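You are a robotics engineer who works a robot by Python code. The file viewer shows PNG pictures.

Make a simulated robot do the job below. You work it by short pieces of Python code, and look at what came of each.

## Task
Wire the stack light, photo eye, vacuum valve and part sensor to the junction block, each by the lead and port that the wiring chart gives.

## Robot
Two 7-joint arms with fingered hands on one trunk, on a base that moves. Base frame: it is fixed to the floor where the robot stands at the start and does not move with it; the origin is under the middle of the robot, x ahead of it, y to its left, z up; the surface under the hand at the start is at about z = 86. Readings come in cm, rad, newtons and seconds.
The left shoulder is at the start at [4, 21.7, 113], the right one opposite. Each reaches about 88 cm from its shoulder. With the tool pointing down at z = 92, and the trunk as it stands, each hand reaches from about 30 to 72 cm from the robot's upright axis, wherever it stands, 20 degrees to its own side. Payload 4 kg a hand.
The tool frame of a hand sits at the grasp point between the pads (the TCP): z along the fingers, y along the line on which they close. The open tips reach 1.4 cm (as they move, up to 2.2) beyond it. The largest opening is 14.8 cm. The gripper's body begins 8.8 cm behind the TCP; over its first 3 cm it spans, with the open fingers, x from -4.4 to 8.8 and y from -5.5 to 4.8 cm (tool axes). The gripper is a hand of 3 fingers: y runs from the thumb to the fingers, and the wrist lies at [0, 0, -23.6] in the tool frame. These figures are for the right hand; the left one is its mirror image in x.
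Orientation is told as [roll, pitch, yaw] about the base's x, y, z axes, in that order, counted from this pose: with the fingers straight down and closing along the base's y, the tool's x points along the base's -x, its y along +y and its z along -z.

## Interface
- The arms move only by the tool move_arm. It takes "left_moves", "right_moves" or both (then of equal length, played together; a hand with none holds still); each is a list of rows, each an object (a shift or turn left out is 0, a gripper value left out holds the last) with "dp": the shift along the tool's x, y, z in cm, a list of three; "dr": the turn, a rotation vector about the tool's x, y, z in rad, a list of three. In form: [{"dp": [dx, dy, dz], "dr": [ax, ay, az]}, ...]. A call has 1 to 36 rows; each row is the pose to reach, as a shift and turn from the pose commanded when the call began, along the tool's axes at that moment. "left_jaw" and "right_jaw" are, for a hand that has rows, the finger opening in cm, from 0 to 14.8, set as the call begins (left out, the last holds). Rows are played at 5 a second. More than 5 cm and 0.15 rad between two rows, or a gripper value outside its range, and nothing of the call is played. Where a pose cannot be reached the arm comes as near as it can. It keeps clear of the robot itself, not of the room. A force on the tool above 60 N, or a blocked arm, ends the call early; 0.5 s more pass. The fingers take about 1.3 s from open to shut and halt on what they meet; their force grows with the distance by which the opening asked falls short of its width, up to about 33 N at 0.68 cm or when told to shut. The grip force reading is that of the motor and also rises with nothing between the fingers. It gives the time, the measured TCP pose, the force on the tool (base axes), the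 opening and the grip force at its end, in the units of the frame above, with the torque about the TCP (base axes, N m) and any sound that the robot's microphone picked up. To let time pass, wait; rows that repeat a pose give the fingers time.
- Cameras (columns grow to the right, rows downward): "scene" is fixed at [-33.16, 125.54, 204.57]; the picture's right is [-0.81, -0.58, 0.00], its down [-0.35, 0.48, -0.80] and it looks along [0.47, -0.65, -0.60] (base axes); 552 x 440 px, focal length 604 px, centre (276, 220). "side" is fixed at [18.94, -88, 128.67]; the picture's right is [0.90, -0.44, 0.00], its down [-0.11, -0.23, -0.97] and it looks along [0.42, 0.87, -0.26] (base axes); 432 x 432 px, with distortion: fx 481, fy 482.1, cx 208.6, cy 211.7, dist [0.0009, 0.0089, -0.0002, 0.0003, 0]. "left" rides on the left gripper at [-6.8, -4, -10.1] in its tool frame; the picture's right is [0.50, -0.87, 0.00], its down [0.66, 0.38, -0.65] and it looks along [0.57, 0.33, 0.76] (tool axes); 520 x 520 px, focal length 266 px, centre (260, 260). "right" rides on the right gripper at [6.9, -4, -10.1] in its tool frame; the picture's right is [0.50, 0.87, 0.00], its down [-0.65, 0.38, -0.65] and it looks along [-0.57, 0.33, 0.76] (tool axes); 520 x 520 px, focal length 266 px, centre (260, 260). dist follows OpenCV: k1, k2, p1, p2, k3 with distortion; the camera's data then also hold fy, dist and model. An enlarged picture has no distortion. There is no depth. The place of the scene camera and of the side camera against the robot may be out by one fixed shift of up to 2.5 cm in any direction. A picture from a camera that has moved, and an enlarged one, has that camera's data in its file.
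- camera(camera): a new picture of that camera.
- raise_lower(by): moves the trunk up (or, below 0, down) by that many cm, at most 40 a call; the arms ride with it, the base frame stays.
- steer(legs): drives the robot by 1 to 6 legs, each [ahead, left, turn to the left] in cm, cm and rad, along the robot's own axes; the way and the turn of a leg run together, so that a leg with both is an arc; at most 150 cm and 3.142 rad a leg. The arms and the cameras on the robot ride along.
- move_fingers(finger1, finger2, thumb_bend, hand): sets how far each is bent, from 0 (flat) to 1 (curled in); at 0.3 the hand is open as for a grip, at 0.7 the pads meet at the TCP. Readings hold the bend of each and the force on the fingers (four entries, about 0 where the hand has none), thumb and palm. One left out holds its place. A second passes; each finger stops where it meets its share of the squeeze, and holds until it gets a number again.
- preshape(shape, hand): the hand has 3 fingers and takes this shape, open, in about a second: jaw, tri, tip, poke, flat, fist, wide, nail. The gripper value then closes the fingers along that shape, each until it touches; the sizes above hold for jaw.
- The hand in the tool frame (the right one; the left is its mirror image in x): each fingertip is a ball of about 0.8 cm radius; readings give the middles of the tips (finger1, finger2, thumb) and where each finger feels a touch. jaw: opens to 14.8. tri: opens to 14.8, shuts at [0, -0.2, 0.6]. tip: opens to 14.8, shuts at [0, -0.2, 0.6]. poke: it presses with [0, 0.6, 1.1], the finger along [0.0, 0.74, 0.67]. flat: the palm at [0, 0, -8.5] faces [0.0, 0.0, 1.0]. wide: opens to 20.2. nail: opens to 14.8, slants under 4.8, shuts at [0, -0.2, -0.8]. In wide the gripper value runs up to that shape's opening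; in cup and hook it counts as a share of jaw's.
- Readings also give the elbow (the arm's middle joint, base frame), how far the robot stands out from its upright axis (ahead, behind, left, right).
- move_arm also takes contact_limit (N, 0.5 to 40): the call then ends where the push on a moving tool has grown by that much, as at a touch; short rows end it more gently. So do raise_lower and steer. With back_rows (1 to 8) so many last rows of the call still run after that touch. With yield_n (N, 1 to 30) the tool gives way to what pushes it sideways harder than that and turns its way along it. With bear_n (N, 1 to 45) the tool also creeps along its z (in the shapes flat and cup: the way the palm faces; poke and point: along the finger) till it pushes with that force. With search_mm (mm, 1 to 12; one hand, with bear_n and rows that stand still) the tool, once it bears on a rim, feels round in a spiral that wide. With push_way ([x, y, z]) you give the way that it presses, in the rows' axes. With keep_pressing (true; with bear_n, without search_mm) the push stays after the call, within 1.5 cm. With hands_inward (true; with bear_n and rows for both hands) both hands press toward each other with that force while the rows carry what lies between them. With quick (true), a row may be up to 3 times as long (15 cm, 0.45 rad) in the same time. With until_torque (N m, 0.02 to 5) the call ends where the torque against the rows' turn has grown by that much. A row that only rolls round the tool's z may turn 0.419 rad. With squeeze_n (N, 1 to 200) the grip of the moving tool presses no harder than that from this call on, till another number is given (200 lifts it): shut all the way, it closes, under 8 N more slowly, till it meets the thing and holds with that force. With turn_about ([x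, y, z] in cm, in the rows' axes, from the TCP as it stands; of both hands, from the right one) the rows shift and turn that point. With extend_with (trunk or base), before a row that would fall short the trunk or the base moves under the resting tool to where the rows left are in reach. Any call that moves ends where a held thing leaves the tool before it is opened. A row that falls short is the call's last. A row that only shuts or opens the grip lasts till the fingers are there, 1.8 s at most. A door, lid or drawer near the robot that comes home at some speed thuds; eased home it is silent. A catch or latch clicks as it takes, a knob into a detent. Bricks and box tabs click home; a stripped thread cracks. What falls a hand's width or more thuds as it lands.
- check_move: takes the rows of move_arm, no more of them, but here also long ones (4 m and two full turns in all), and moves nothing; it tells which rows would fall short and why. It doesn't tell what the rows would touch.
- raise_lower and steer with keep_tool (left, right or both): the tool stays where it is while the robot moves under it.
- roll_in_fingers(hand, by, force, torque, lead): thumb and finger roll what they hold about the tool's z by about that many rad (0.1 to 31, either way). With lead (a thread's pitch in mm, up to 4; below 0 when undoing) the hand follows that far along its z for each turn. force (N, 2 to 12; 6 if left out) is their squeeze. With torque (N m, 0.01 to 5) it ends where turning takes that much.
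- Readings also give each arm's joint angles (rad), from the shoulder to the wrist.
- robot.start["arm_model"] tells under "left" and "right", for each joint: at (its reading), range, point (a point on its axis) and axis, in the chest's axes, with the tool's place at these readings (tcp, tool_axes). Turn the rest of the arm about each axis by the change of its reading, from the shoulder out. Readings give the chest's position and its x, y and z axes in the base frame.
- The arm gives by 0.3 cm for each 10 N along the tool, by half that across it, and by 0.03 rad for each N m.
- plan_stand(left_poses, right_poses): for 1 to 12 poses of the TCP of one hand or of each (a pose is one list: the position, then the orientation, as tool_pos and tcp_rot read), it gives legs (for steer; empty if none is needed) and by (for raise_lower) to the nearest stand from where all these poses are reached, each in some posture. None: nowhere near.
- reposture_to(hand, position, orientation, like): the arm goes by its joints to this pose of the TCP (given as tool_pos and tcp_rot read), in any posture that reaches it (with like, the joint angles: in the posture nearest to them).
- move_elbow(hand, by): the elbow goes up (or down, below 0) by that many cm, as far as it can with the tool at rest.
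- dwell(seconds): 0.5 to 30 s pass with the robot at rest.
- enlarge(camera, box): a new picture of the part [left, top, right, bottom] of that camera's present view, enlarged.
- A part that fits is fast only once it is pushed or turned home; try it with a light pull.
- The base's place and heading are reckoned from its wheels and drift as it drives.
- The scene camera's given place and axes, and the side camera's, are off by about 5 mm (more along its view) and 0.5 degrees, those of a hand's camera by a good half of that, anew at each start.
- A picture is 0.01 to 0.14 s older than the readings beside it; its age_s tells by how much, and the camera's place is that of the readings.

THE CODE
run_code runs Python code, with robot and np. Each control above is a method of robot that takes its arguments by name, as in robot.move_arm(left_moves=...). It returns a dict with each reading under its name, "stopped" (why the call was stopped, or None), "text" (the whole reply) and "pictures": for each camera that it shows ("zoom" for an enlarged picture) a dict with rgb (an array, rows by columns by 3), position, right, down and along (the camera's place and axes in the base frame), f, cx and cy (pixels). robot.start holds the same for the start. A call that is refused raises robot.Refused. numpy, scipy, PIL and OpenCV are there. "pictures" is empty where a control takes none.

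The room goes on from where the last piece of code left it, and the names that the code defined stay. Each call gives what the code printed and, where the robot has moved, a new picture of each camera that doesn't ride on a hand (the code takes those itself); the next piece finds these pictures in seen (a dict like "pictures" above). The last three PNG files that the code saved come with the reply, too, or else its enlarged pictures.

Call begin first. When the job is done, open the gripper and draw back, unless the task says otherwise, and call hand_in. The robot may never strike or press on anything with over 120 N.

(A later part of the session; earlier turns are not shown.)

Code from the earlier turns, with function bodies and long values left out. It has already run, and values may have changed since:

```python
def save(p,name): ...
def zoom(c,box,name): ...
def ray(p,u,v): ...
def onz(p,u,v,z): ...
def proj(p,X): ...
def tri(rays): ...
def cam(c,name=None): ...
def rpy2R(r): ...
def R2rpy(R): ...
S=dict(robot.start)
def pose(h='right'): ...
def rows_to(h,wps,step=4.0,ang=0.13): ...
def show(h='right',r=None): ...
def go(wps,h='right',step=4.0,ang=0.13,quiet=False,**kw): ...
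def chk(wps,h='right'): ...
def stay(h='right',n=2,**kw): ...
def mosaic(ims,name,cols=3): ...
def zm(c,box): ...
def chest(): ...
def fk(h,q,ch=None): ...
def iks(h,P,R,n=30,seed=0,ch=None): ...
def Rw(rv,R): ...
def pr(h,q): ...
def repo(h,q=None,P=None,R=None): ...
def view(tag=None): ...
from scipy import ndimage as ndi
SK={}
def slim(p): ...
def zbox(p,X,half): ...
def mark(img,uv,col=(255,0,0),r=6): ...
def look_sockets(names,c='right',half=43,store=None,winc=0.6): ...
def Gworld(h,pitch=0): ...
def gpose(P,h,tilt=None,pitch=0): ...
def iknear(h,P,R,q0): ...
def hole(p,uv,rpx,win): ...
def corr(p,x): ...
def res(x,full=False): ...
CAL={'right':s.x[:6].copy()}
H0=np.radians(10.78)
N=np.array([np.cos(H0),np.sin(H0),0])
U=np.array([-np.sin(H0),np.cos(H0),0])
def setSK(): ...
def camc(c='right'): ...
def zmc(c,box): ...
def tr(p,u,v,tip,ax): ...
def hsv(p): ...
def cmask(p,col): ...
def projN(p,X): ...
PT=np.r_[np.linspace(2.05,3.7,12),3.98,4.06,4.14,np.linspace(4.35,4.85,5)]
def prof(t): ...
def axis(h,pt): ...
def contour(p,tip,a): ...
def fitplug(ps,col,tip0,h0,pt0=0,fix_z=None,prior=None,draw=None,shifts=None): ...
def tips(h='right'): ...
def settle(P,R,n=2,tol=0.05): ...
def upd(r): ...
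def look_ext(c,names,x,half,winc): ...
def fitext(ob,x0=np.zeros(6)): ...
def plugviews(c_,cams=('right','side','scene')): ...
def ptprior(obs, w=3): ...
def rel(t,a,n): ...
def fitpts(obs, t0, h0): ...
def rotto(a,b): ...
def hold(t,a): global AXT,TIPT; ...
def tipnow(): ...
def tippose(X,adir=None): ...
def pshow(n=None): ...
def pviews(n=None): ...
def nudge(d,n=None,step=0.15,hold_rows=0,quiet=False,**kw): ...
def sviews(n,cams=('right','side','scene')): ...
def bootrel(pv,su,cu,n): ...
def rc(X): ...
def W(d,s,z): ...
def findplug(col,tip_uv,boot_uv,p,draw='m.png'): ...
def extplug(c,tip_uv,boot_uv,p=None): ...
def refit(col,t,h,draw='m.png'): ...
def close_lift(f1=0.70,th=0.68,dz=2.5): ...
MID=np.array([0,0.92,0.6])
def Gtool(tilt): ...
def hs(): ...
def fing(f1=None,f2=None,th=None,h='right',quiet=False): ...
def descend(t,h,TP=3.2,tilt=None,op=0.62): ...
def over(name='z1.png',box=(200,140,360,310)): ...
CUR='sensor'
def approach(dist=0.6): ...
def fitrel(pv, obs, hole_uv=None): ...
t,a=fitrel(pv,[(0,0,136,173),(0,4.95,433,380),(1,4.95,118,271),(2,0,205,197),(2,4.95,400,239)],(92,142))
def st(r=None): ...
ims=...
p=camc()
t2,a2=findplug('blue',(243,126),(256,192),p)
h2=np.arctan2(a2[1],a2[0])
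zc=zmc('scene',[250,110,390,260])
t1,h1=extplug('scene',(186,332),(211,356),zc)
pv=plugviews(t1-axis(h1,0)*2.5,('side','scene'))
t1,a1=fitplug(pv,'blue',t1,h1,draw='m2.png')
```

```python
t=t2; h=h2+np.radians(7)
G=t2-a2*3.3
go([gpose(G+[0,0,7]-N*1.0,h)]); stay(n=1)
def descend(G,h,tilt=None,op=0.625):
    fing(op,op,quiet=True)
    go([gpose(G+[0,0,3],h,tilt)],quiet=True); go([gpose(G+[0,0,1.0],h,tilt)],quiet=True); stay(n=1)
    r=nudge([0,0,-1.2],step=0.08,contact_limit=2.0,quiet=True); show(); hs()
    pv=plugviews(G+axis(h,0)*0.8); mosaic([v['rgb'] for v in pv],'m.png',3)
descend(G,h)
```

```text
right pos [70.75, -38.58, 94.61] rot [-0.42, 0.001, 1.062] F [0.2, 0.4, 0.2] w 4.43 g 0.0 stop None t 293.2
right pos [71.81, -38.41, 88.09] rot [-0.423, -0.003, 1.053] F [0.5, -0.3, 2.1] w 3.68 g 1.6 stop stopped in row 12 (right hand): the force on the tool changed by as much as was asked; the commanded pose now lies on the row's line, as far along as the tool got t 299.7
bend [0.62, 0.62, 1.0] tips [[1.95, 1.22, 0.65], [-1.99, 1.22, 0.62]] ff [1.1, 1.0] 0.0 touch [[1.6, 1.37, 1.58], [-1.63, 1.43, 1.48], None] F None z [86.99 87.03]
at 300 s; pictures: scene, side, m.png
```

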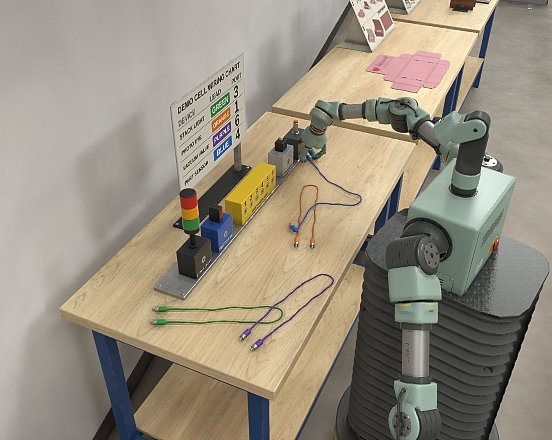

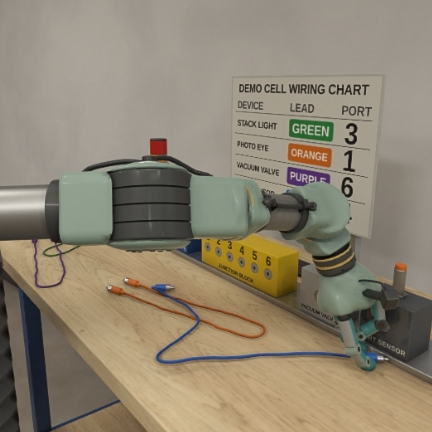

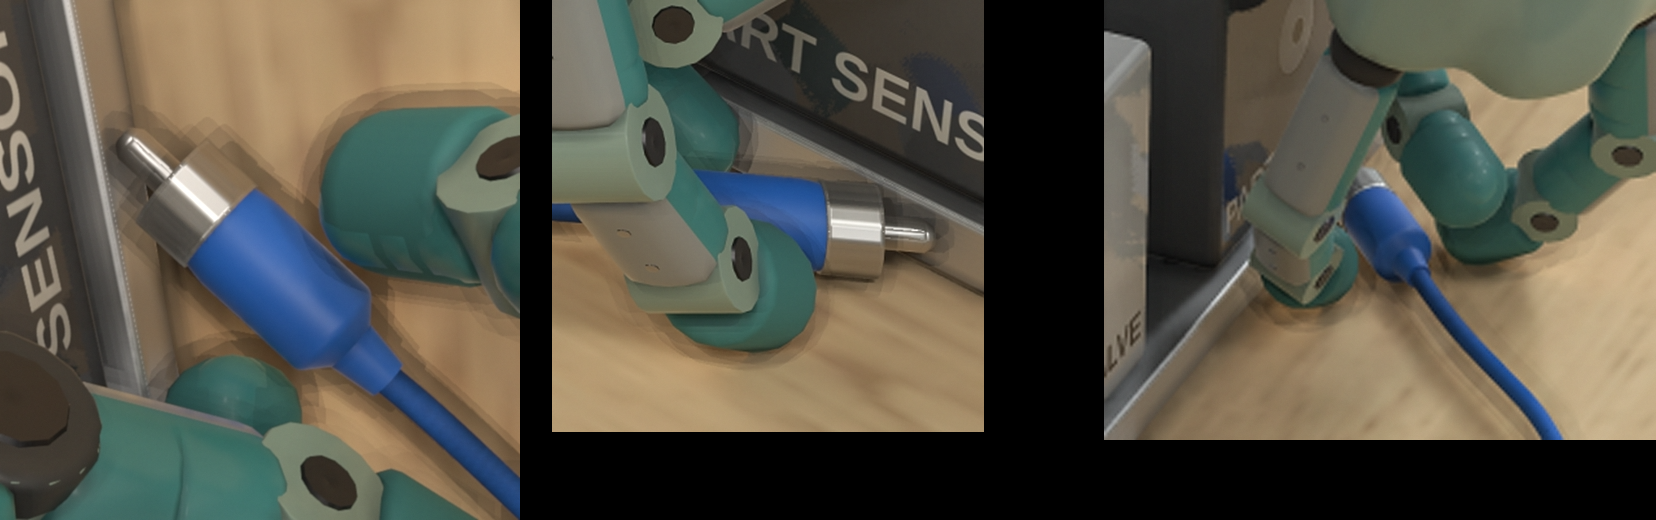

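```python
nudge([0,0,-0.25],n=2,hold_rows=2,quiet=True); hs()
fing(0.655,0.655); upd(robot.dwell(seconds=0.5)); hs()
i1=[v['rgb'] for v in plugviews(G+axis(h,0)*0.8)]
fing(0.68,0.68); upd(robot.dwell(seconds=0.5)); hs(); show()
i2=[v['rgb'] for v in plugviews(G+axis(h,0)*0.8)]
mosaic(i1+i2,'m.png',3)
```

```text
bend [0.63, 0.62, 1.0] tips [[1.91, 0.89, 0.67], [-1.9, 1.03, 0.6]] ff [2.3, 0.9] 0.1 touch [[1.54, 1.04, 1.69], [-1.62, 1.47, 1.53], None] F [-0.13, -0.53, 2.96] z [87.09 87.11]
bend [0.64, 0.65, 1.0] tips [[1.54, 1.04, 0.55], [-1.55, 0.73, 0.64]] ff [1.3, 0.0] 0.0 touch [[1.11, 1.35, 1.46], None, None] F [0.08, -0.06, 2.11] z [86.96 87.01]
bend [0.65, 0.64, 1.0] tips [[1.53, 0.65, 0.75], [-1.49, 1.22, 0.47]] ff [0.4, 1.8] 0.0 touch [[0.81, 0.58, 0.79], [-1.11, 1.57, 1.16], None] F [-0.13, -0.28, 0.82] z [86.94 86.98]
bend [0.64, 0.68, 1.0] tips [[1.52, 0.79, 0.85], [-0.87, 0.96, 0.54]] ff [7.4, 9.3] 0.0 touch [[0.98, 0.83, 0.97], [-0.42, 1.12, 0.71], None] F [-0.92, 0.14, 2.91] z [87.09 87.32]
bend [0.64, 0.68, 1.0] tips [[1.52, 0.79, 0.85], [-0.93, 0.97, 0.52]] ff [7.3, 9.3] 0.0 touch [[1.0, 0.8, 1.01], [-0.42, 1.13, 0.75], None] F [1.03, -0.44, 4.31] z [87.1  87.34]
right pos [72.07, -38.5, 88.21] rot [-0.424, -0.005, 1.052] F [1.8, 0.2, 4.6] w 3.83 g 8.1 stop None t 305.5
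at 306 s; pictures: scene, side, m.png
```

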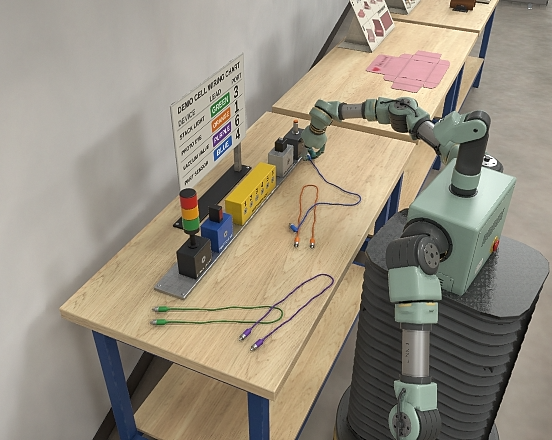

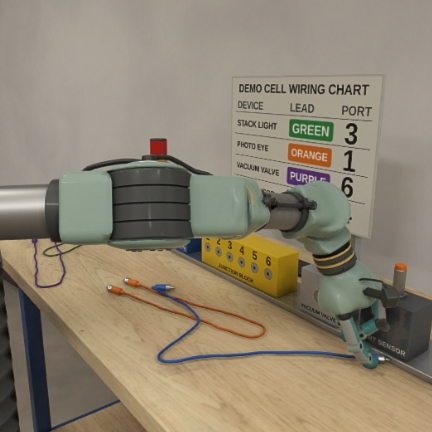

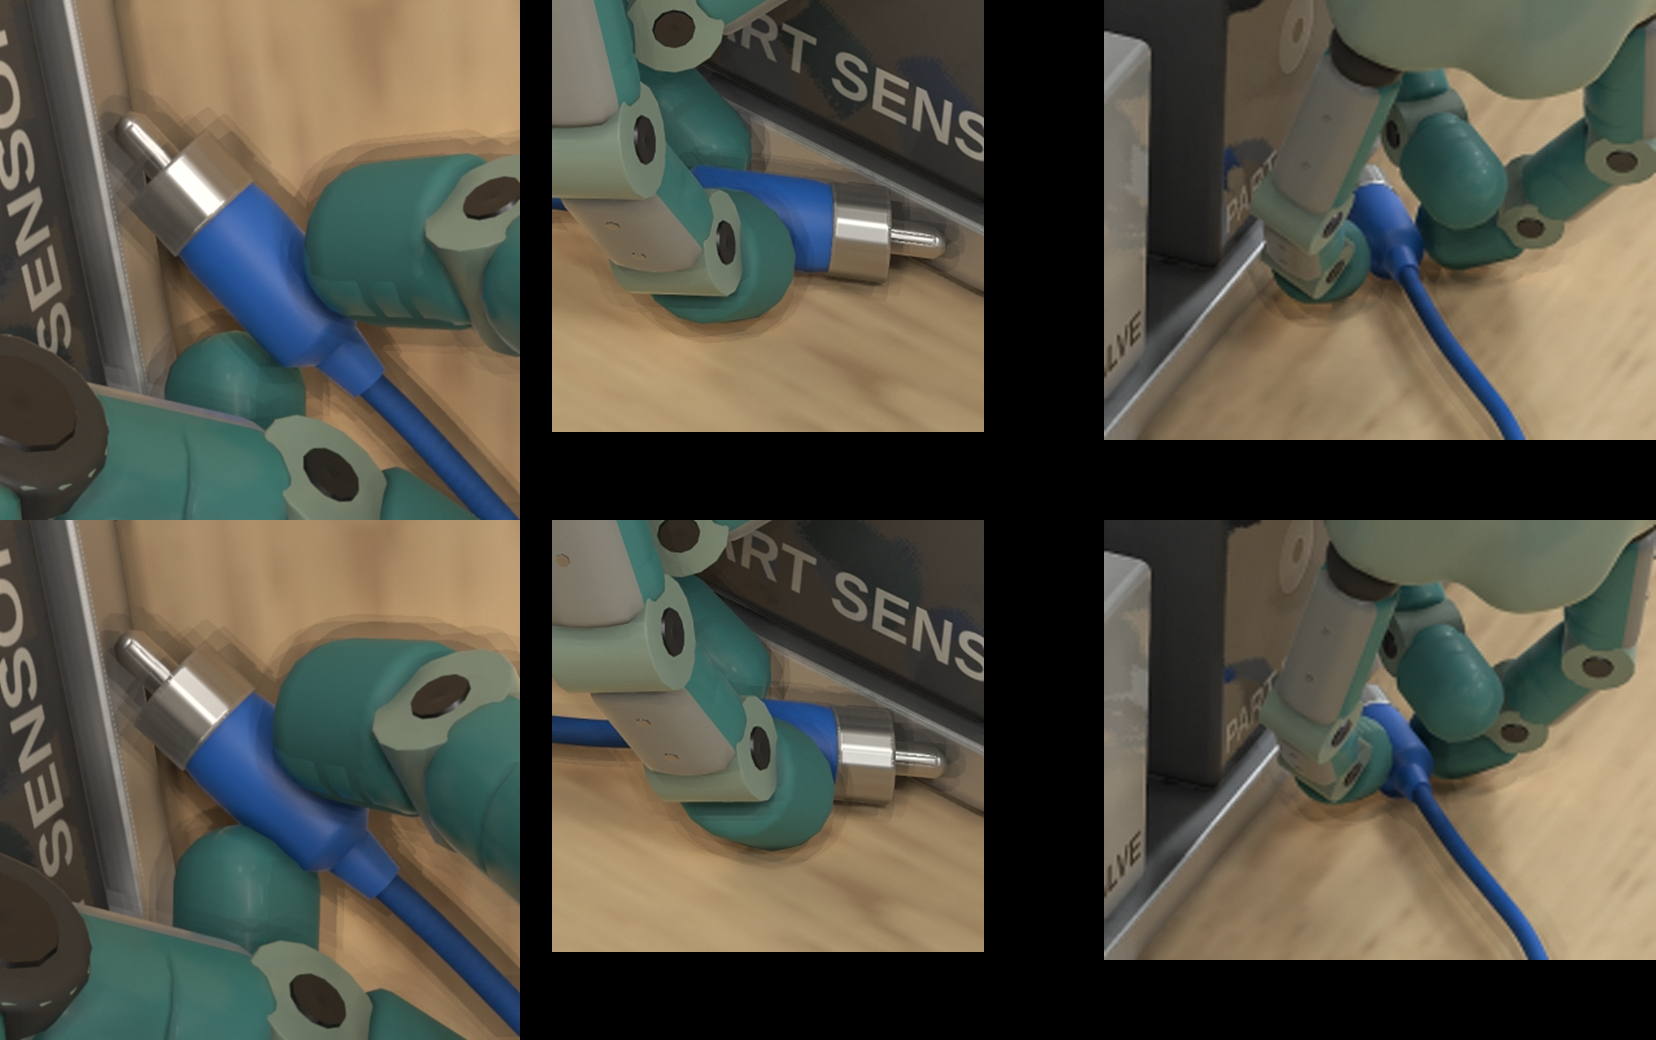

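```python
nudge([0,0,1.2],step=0.4,quiet=True); hs()
nudge(-axis(h,0)*7,step=1.5,hold_rows=1,quiet=True); hs()
def inhand_pic():
    return corr(zm('right',[190,150,340,300]),CAL['right'])
def totool(p):
    # hand camera pose in the tool frame (nominal + calibration)
    q=dict(p); q['position']=np.array([6.9,-4,-10.1]); 
    q['right']=np.array([0.5,0.866,0]); q['along']=np.array([-0.5668,0.3272,0.756]); q['down']=np.cross(q['along'],q['right'])
    return corr(q,CAL['right'])
def offs():
    # height of the plug axis below the pinch line, assuming it lies midway between the tips
    p=totool(zm('right',[190,150,340,300])); T=np.array(S['right_fingertips'][:2]); m=T.mean(0)
    mk,f=cmask(p,COL); lab,n=ndi.label(ndi.binary_opening(mk,iterations=14)); 
    k=1+np.argmax(ndi.sum(mk,lab,range(1,n+1))); yy,xx=np.nonzero(lab==k)
    return p,np.array([xx.mean(),yy.mean(),len(xx)/1000])
COL='blue'; ims=[]
for i in range(4):
    p,c_=offs(); print(S['clock'],c_); hs(); ims.append(p['rgb'])
    if i<3: upd(robot.dwell(seconds=8))
mosaic([ims[0],ims[-1]],'m.png',2)
```

```text
bend [0.71, 0.68, 1.0] tips [[0.54, 0.36, 0.4], [-1.03, 0.53, 0.61]] ff [0.0, 0.0] 0.0 touch None F None z [88.57 88.32]
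bend [0.71, 0.68, 1.0] tips [[0.54, 0.36, 0.4], [-0.9, 0.57, 0.64]] ff [0.0, 0.0] 0.0 touch None F None z [88.49 88.2 ]
308.7 [133.07  85.49  11.79]
bend [0.71, 0.68, 1.0] tips [[0.54, 0.36, 0.4], [-0.9, 0.57, 0.64]] ff [0.0, 0.0] 0.0 touch None F None z [88.49 88.2 ]
316.7 [133.19  85.08  11.78]
bend [0.71, 0.68, 1.0] tips [[0.54, 0.36, 0.4], [-0.9, 0.57, 0.64]] ff [0.0, 0.0] 0.1 touch None F [-0.03, -0.02, -0.02] z [88.5  88.21]
324.7 [133.63  85.37  11.82]
bend [0.71, 0.68, 1.0] tips [[0.54, 0.36, 0.4], [-0.9, 0.57, 0.64]] ff [0.1, 0.1] 0.1 touch None F [0.08, -0.03, 0.01] z [88.5  88.21]
332.7 [133.57  85.3   11.8 ]
bend [0.71, 0.68, 1.0] tips [[0.54, 0.36, 0.4], [-0.9, 0.57, 0.64]] ff [0.0, 0.1] 0.0 touch None F [-0.05, 0.03, -0.04] z [88.5  88.21]
at 333 s; pictures: scene, side, m.png
```

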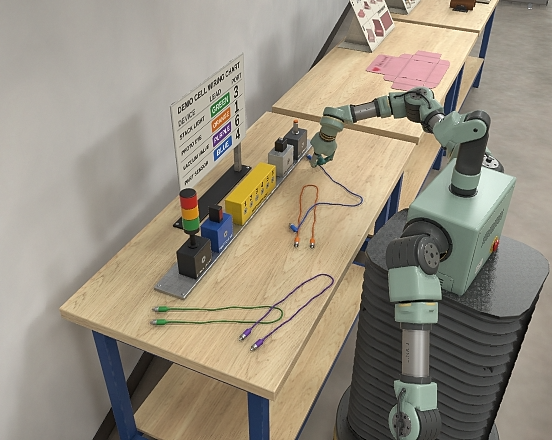

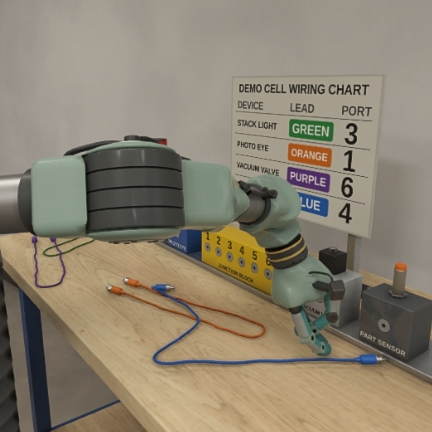

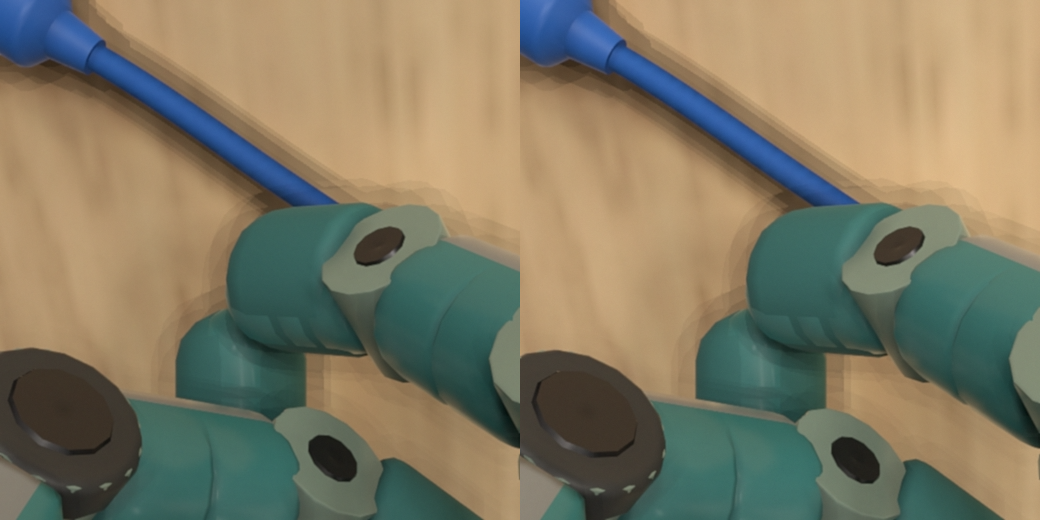

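```python
nudge([0,0,5],step=1.5,quiet=True,squeeze_n=8); fing(0.52,0.52,quiet=True)
go([gpose(G+[0,0,7]-N*1.0,h)],quiet=True); stay(n=1)
t,h,p=refit('blue',t2,h2); print(rc(t))
G=t-axis(h,0)*4.85
descend(G,h,op=0.645)
```

```text
fit tip [ 73.67 -39.9   86.7 ] head -22.6 pitch 0.0 med res 0.022 n [44]
[  0.86 -37.57  86.7 ]
right pos [69.8, -38.14, 87.91] rot [-0.421, -0.003, 1.18] F [-0.3, -0.4, 2.3] w 3.63 g 1.5 stop stopped in row 14 (right hand): the force on the tool changed by as much as was asked; the commanded pose now lies on the row's line, as far along as the tool got t 344.4
bend [0.64, 0.64, 1.0] tips [[1.58, 0.97, 0.59], [-1.67, 1.04, 0.62]] ff [1.7, 0.9] 0.0 touch [[1.16, 1.28, 1.54], [-1.37, 1.28, 1.45], None] F None z [86.97 86.92]
at 344 s; pictures: scene, side, m.png
```

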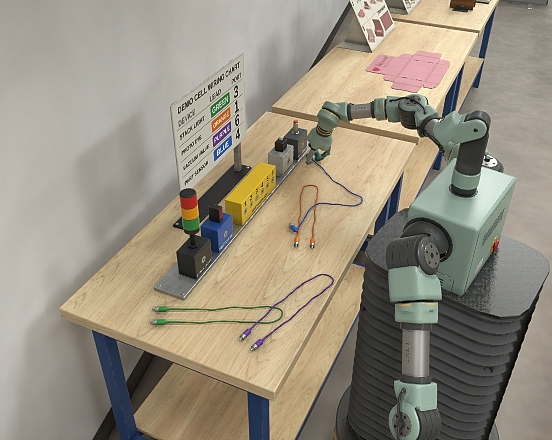

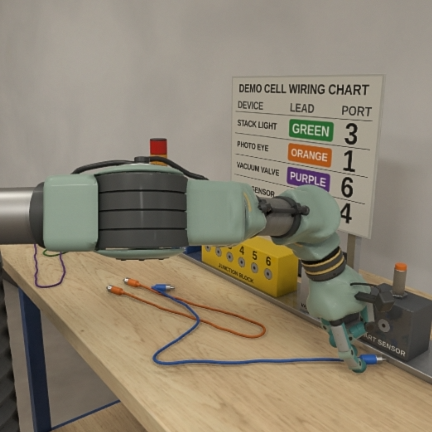

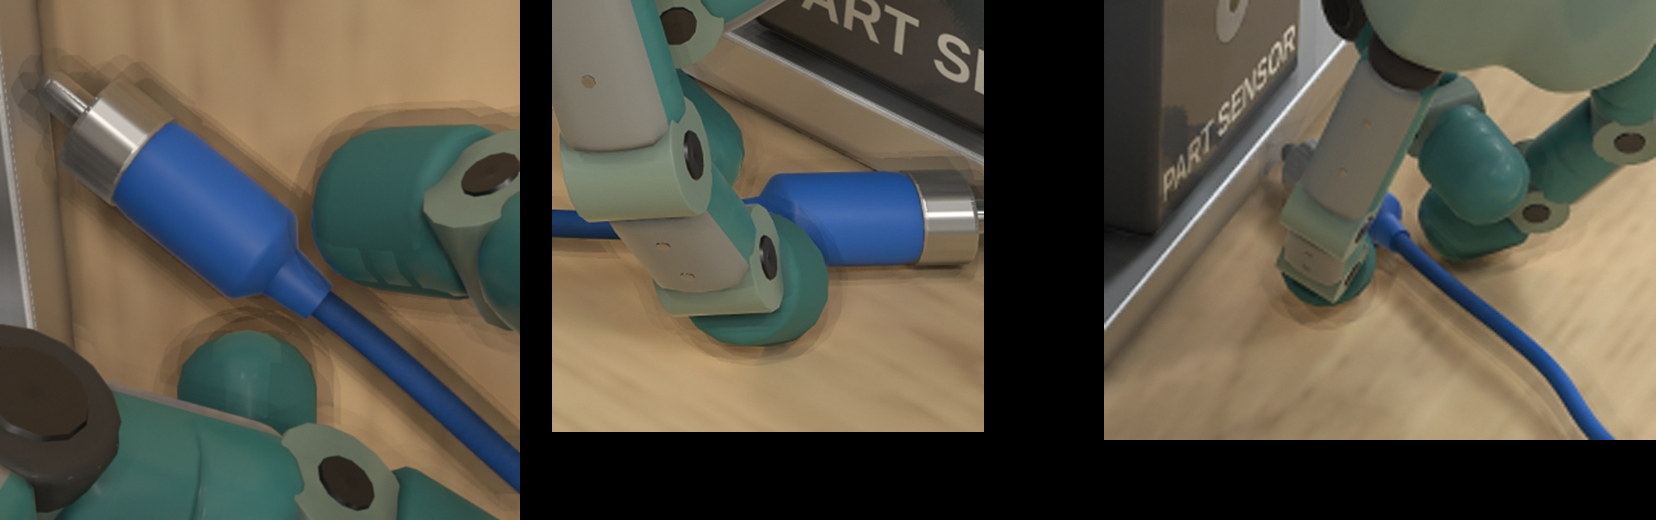

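```python
nudge([0,0,0.05],n=1,hold_rows=1,quiet=True,squeeze_n=8)
fing(0.70,0.70); upd(robot.dwell(seconds=0.5)); hs()
i1=[v['rgb'] for v in plugviews(G+axis(h,0)*1.8)]
nudge([0,0,1.5]-axis(h,0)*0.5,step=0.4,hold_rows=2,quiet=True); hs()
i2=[v['rgb'] for v in plugviews(G+axis(h,0)*1.5+[0,0,1.5])]
mosaic(i1+i2,'m.png',3)
```

```text
bend [0.66, 0.65, 1.0] tips [[1.4, 0.76, 0.57], [-1.42, 0.76, 0.61]] ff [0.1, 0.1] 0.0 touch None F [0.13, -0.15, 0.44] z [87.03 87.01]
bend [0.66, 0.65, 1.0] tips [[1.4, 0.76, 0.57], [-1.42, 0.76, 0.61]] ff [0.0, 0.1] 0.0 touch None F [-0.27, -0.03, 0.26] z [87.04 87.02]
bend [0.66, 0.65, 1.0] tips [[1.4, 0.76, 0.57], [-1.42, 0.76, 0.61]] ff [0.0, 0.1] 0.0 touch None F [-0.38, 0.1, 0.03] z [88.66 88.64]
at 349 s; pictures: scene, side, m.png
```

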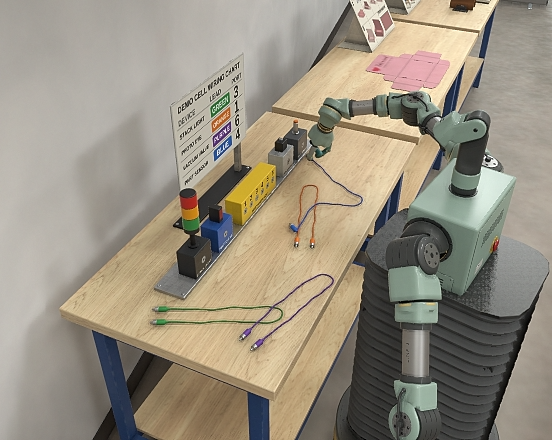

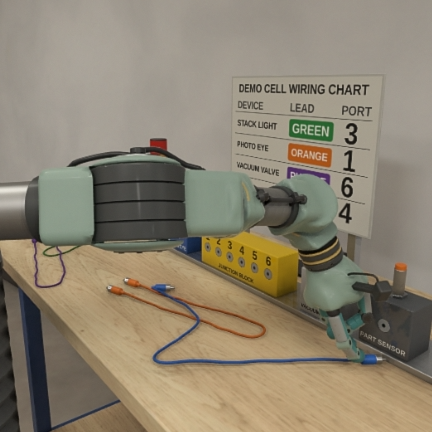

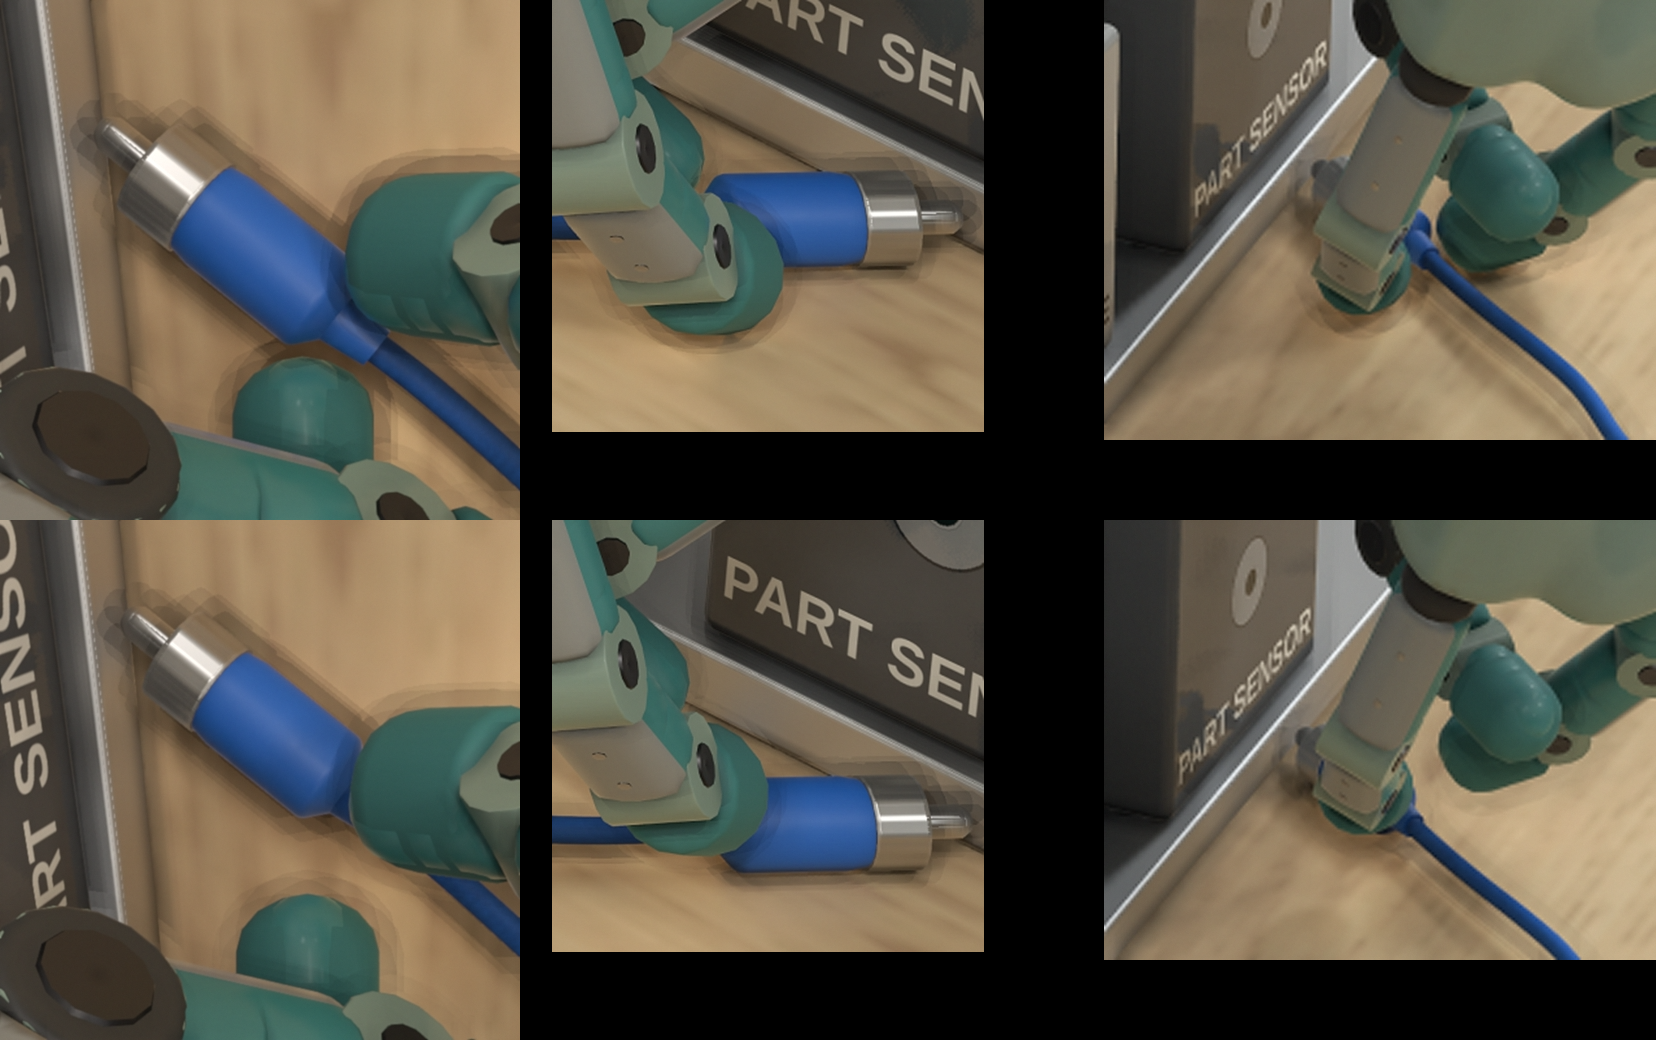

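```python
nudge(np.array([0,0,-1.5])+axis(h,0)*0.5,step=0.4,hold_rows=2,quiet=True); hs()
fing(0.70,0.70); upd(robot.dwell(seconds=0.5)); hs()
i1=[v['rgb'] for v in plugviews(G+axis(h,0)*1.8)]
mosaic(i1,'m.png',3)
```

```text
bend [0.66, 0.65, 1.0] tips [[1.4, 0.76, 0.57], [-1.42, 0.76, 0.61]] ff [0.1, 0.1] 0.0 touch None F [0.03, 0.25, -0.02] z [87.06 87.04]
bend [0.68, 0.68, 1.0] tips [[0.93, 0.49, 0.75], [-1.01, 0.6, 0.74]] ff [3.8, 3.7] 0.1 touch [[0.39, 0.41, 1.0], [-0.48, 0.62, 0.91], None] F [-0.55, 0.09, 0.38] z [87.06 87.03]
bend [0.68, 0.68, 1.0] tips [[0.93, 0.49, 0.75], [-1.01, 0.6, 0.74]] ff [3.8, 3.6] 0.0 touch [[0.44, 0.38, 0.98], [-0.49, 0.59, 1.01], None] F [-0.66, 0.18, 1.26] z [87.06 87.03]
at 352 s; pictures: scene, side, m.png
```

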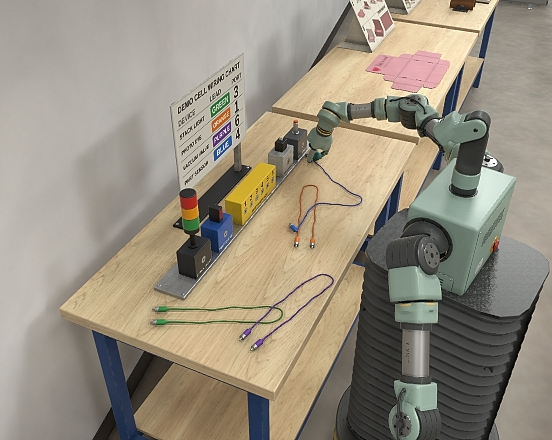

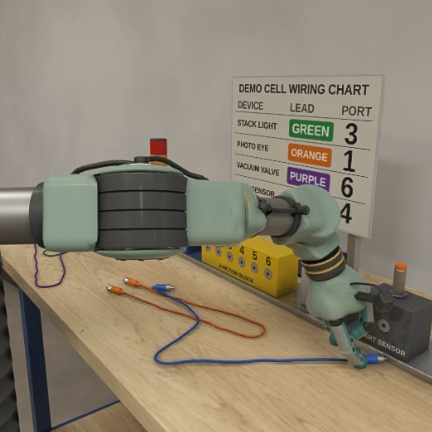

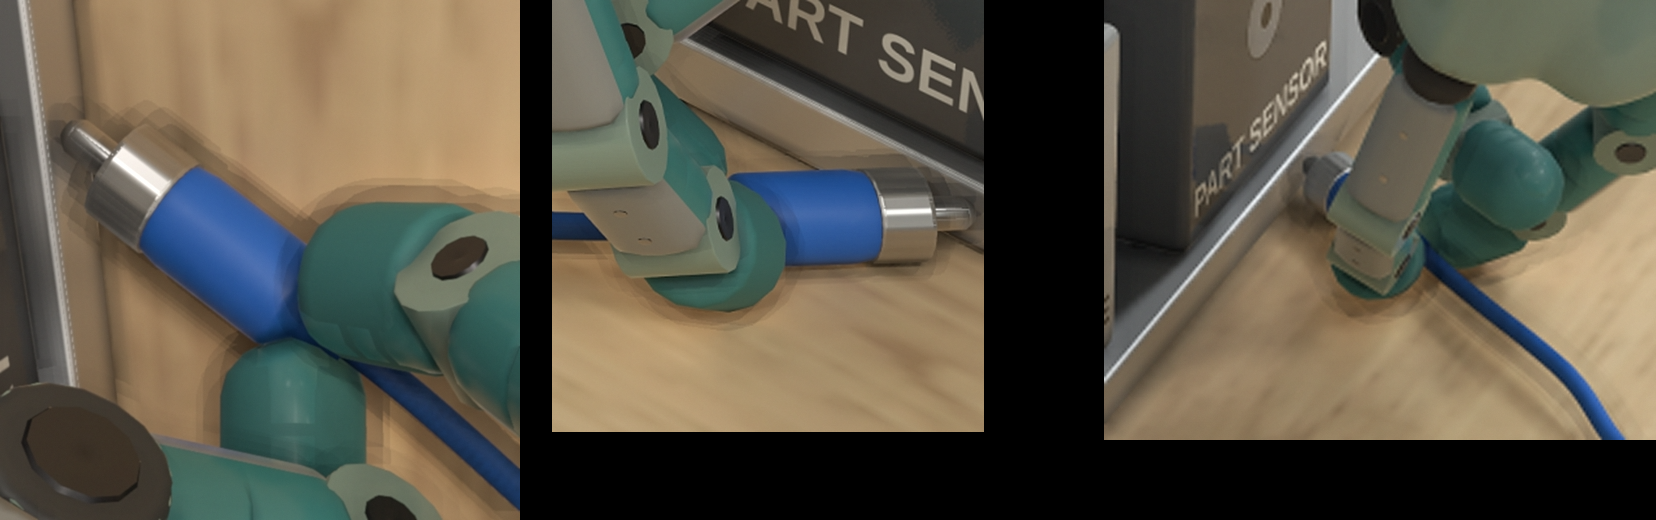

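```python
nudge(np.array([0,0,1.5])-axis(h,0)*1.5,step=0.4,hold_rows=1,quiet=True); hs()
P,R=pose(); i1=[v['rgb'] for v in plugviews(P+R@MID+axis(h,0)*1.8)]
if min(S['right_finger forces'][:2])>1:
    nudge(-axis(h,0)*5,step=1.0,hold_rows=1,quiet=True); hs()
    upd(robot.dwell(seconds=5)); hs()
P,R=pose(); i2=[v['rgb'] for v in plugviews(P+R@MID+axis(h,0)*1.8)]
mosaic(i1+i2,'m.png',3)
```

```text
bend [0.68, 0.68, 1.0] tips [[0.93, 0.49, 0.75], [-0.82, 0.67, 0.71]] ff [2.6, 2.9] 0.1 touch [[0.32, 0.62, 0.97], [-0.41, 0.62, 0.97], None] F None z [88.47 88.44]
bend [0.69, 0.68, 1.0] tips [[0.93, 0.49, 0.75], [-0.82, 0.67, 0.71]] ff [2.5, 2.9] 0.1 touch [[0.29, 0.63, 1.02], [-0.35, 0.67, 0.9], None] F None z [88.55 88.52]
bend [0.69, 0.68, 1.0] tips [[0.93, 0.49, 0.75], [-0.82, 0.67, 0.71]] ff [2.5, 2.9] 0.0 touch [[0.26, 0.62, 0.91], [-0.34, 0.61, 0.89], None] F [0.03, -0.04, -0.34] z [88.53 88.5 ]
at 360 s; pictures: scene, side, m.png
```

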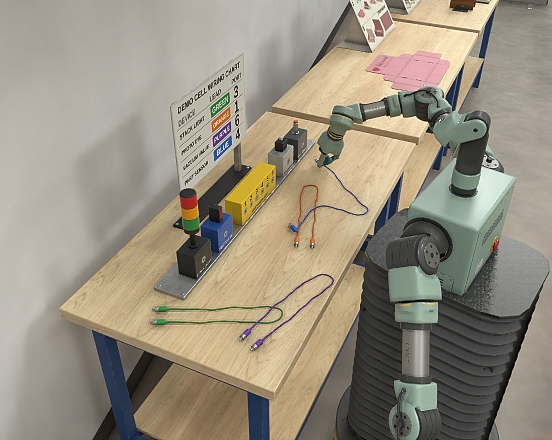

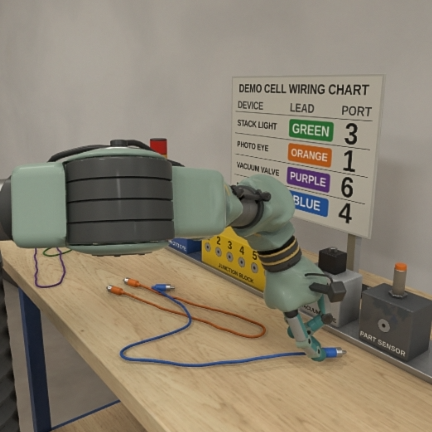

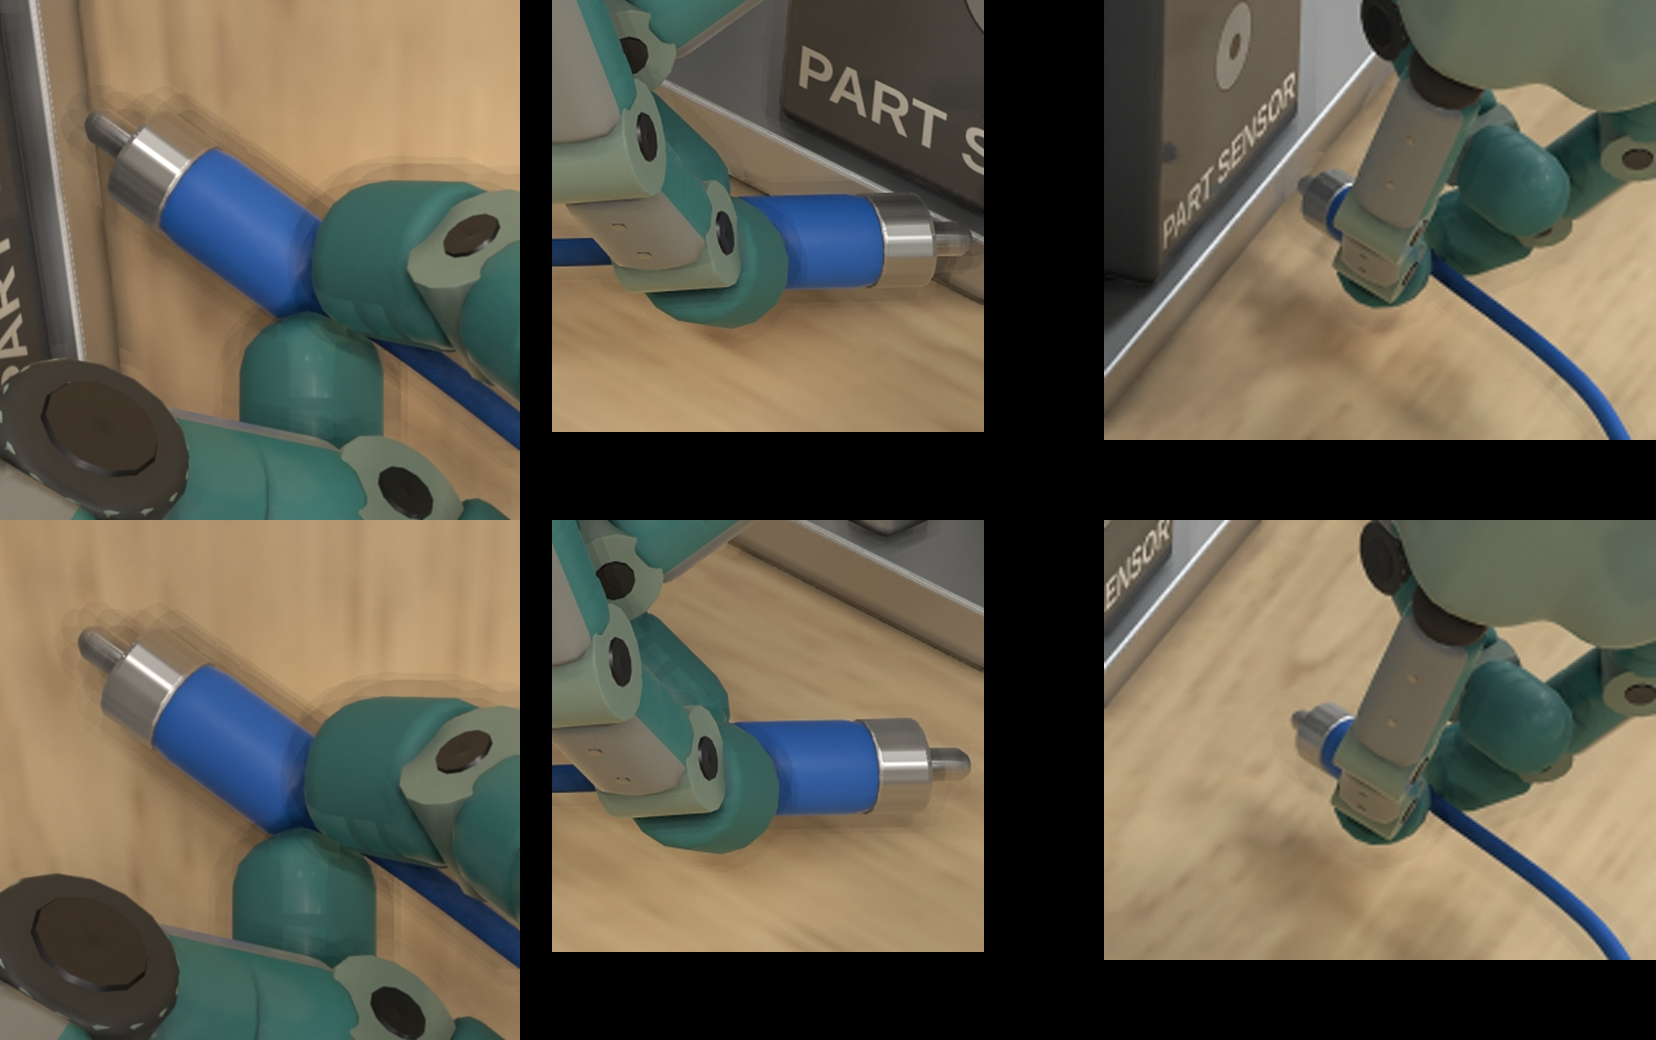

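```python
go([gpose(SK[CUR]-N*8.3+[0,0,0.5],H0)],step=1.5,ang=0.08); stay(n=1); hs()
P,R=pose(); pv=plugviews(P+R@MID+N*2.0); mosaic([v['rgb'] for v in pv],'m.png',3)
```

```text
right pos [66.74, -39.72, 92.89] rot [-0.414, -0.004, 1.755] F [0.2, 0.0, -1.1] w 3.85 g 2.4 stop None t 362.5
bend [0.69, 0.68, 1.0] tips [[0.81, 0.49, 0.73], [-0.82, 0.67, 0.71]] ff [2.4, 2.7] 0.0 touch [[0.3, 0.62, 1.07], [-0.3, 0.66, 0.88], None] F [0.1, -0.1, -0.16] z [92.02 91.97]
at 363 s; pictures: scene, side, m.png
```

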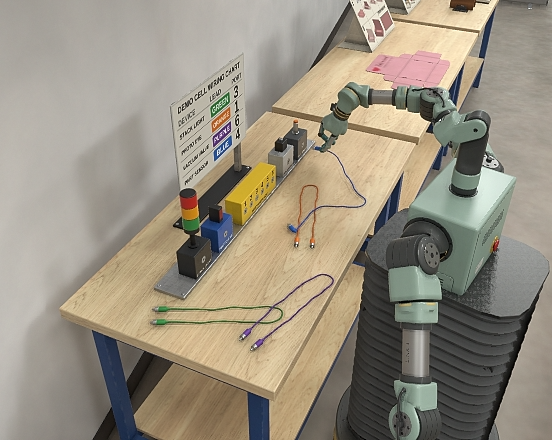

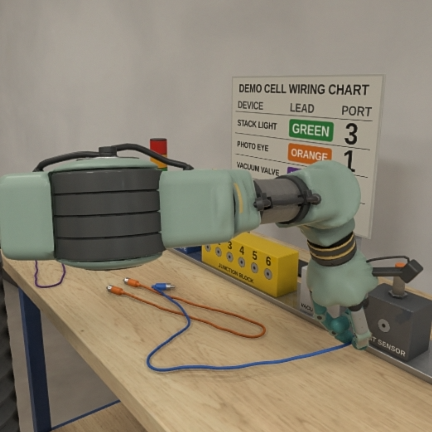

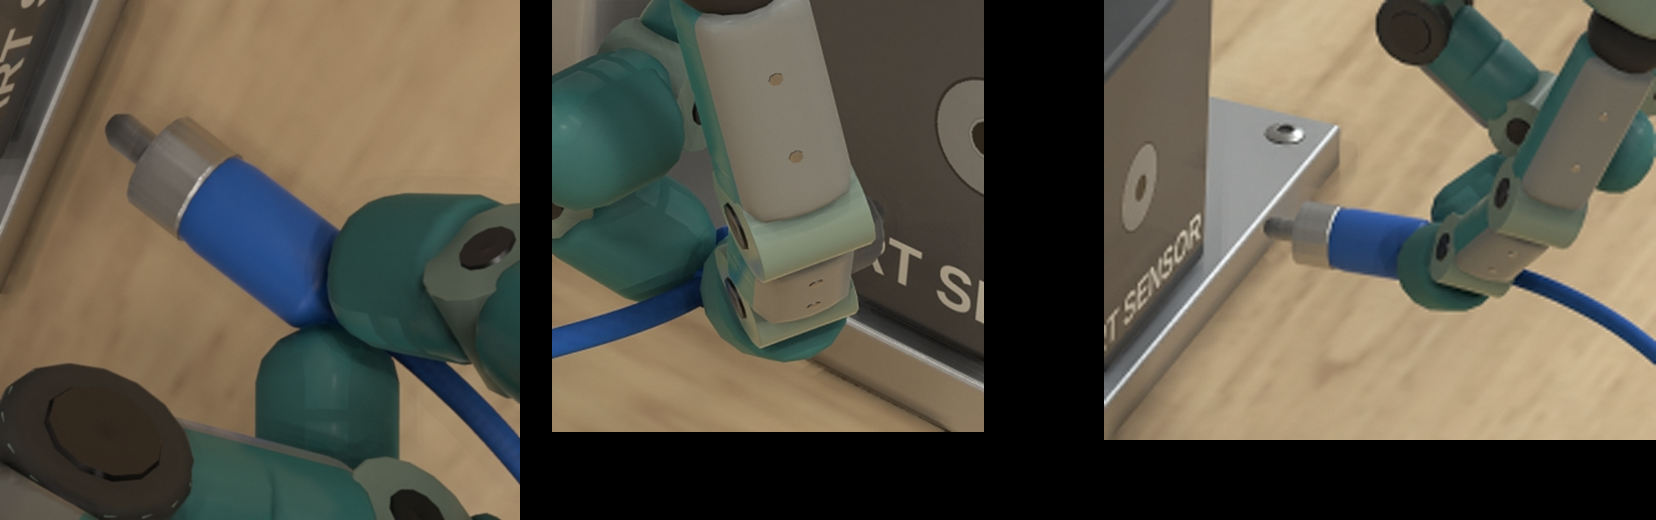

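```python
TMAX=5
def contour(p,tip,a):
    c=tip-a*3; d=c-p['position']; d/=np.linalg.norm(d); n=np.cross(d,a); n/=np.linalg.norm(n); up=np.cross(a,n); up*=-np.sign(up@d)
    ca=d@a; T=PT
    if abs(ca)>0.35: T=np.r_[PT[:12],PT[-3:]] if ca<0 else np.r_[PT[:12],PT[-5:]]
    T=T[T<TMAX]
    pts=[tip-a*T[:,None]+sg*n*(prof(T)-0.015)[:,None] for sg in(1,-1)]
    ph=np.linspace(-1.0,1.0,9)[:,None]
    pts.append(tip-a*1.8+0.70*(np.sin(ph)*n+np.cos(ph)*up))
    return np.vstack(pts)
def fitheld(pv,tip_h,tip_c,tmax=3.5,cams=(0,2)):
    global TMAX; TMAX=tmax
    X,e=tri([ray(pv[0],*tip_h),ray(pv[cams[1]],*tip_c)]); print('tip tri',X,np.array(e))
    ph=dict(pv[0]); o,d=ray(pv[0],*tip_h); o2,d2=ray(pv[cams[1]],*tip_c); n=np.cross(d,d2); n/=np.linalg.norm(n); ph['position']=ph['position']+n*((o2-o)@n)
    ps=[ph,pv[cams[1]]]
    t,a=fitplug(ps,COL,X,H0,prior=ptprior([(ps[0],0,*tip_h),(ps[1],0,*tip_c)],2),draw='m2.png'); TMAX=5
    rel(t,a,CUR); hold(t,a); T=tips()[:2].mean(0); d=T-t; print('pinch at t=%.2f, above axis %.2f'%(-(d@a),(d-a*(d@a))[2]))
    return t,a
t,a=fitheld(pv,(109,119),(160,226))
```

```text
tip tri [ 71.14 -38.77  91.21] [0.02 0.02]
fit tip [ 71.02 -38.71  91.26] head 13.7 pitch -2.0 med res 0.017 n [29, 28]
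tip rel sensor: ahead -3.24 left 0.09 up -0.20 | yaw err 2.9 pitch -2.0
in hand [-0.19 -3.36  3.26] [-0.05 -0.9   0.43]
pinch at t=4.65, above axis 0.58
at 363 s; pictures: m2.png
```

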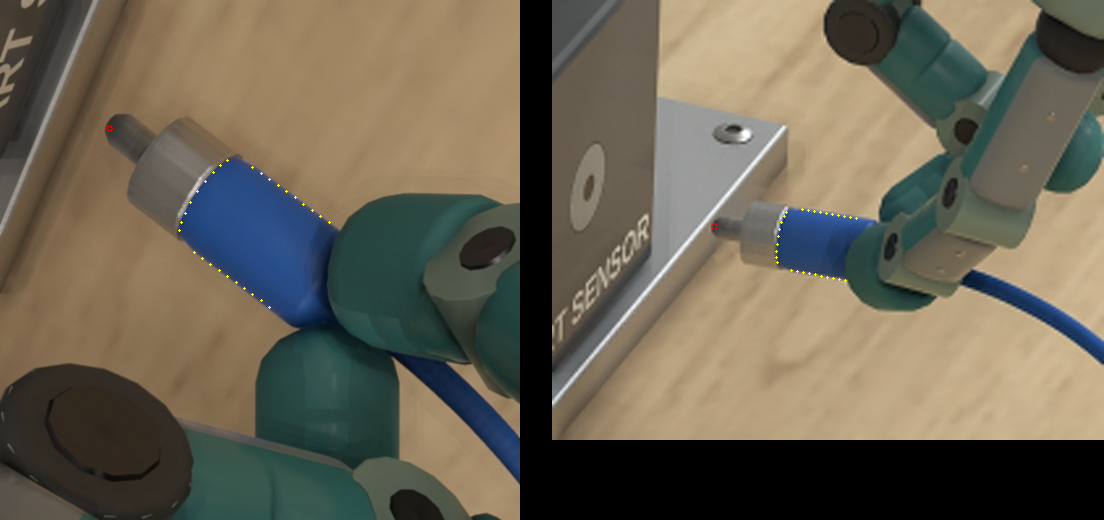

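```python
pv=approach(0.7)
```

```text
tip rel sensor: ahead -0.75 left 0.04 up -0.03 | yaw err -0.3 pitch -0.1
bend [0.69, 0.68, 1.0] tips [[0.81, 0.49, 0.73], [-0.82, 0.67, 0.71]] ff [2.5, 2.8] 0.0 touch [[0.24, 0.58, 1.05], [-0.26, 0.68, 0.92], None] F [-0.37, -0.2, -0.31] z [92.05 91.99]
at 365 s; pictures: scene, side, m.png
```

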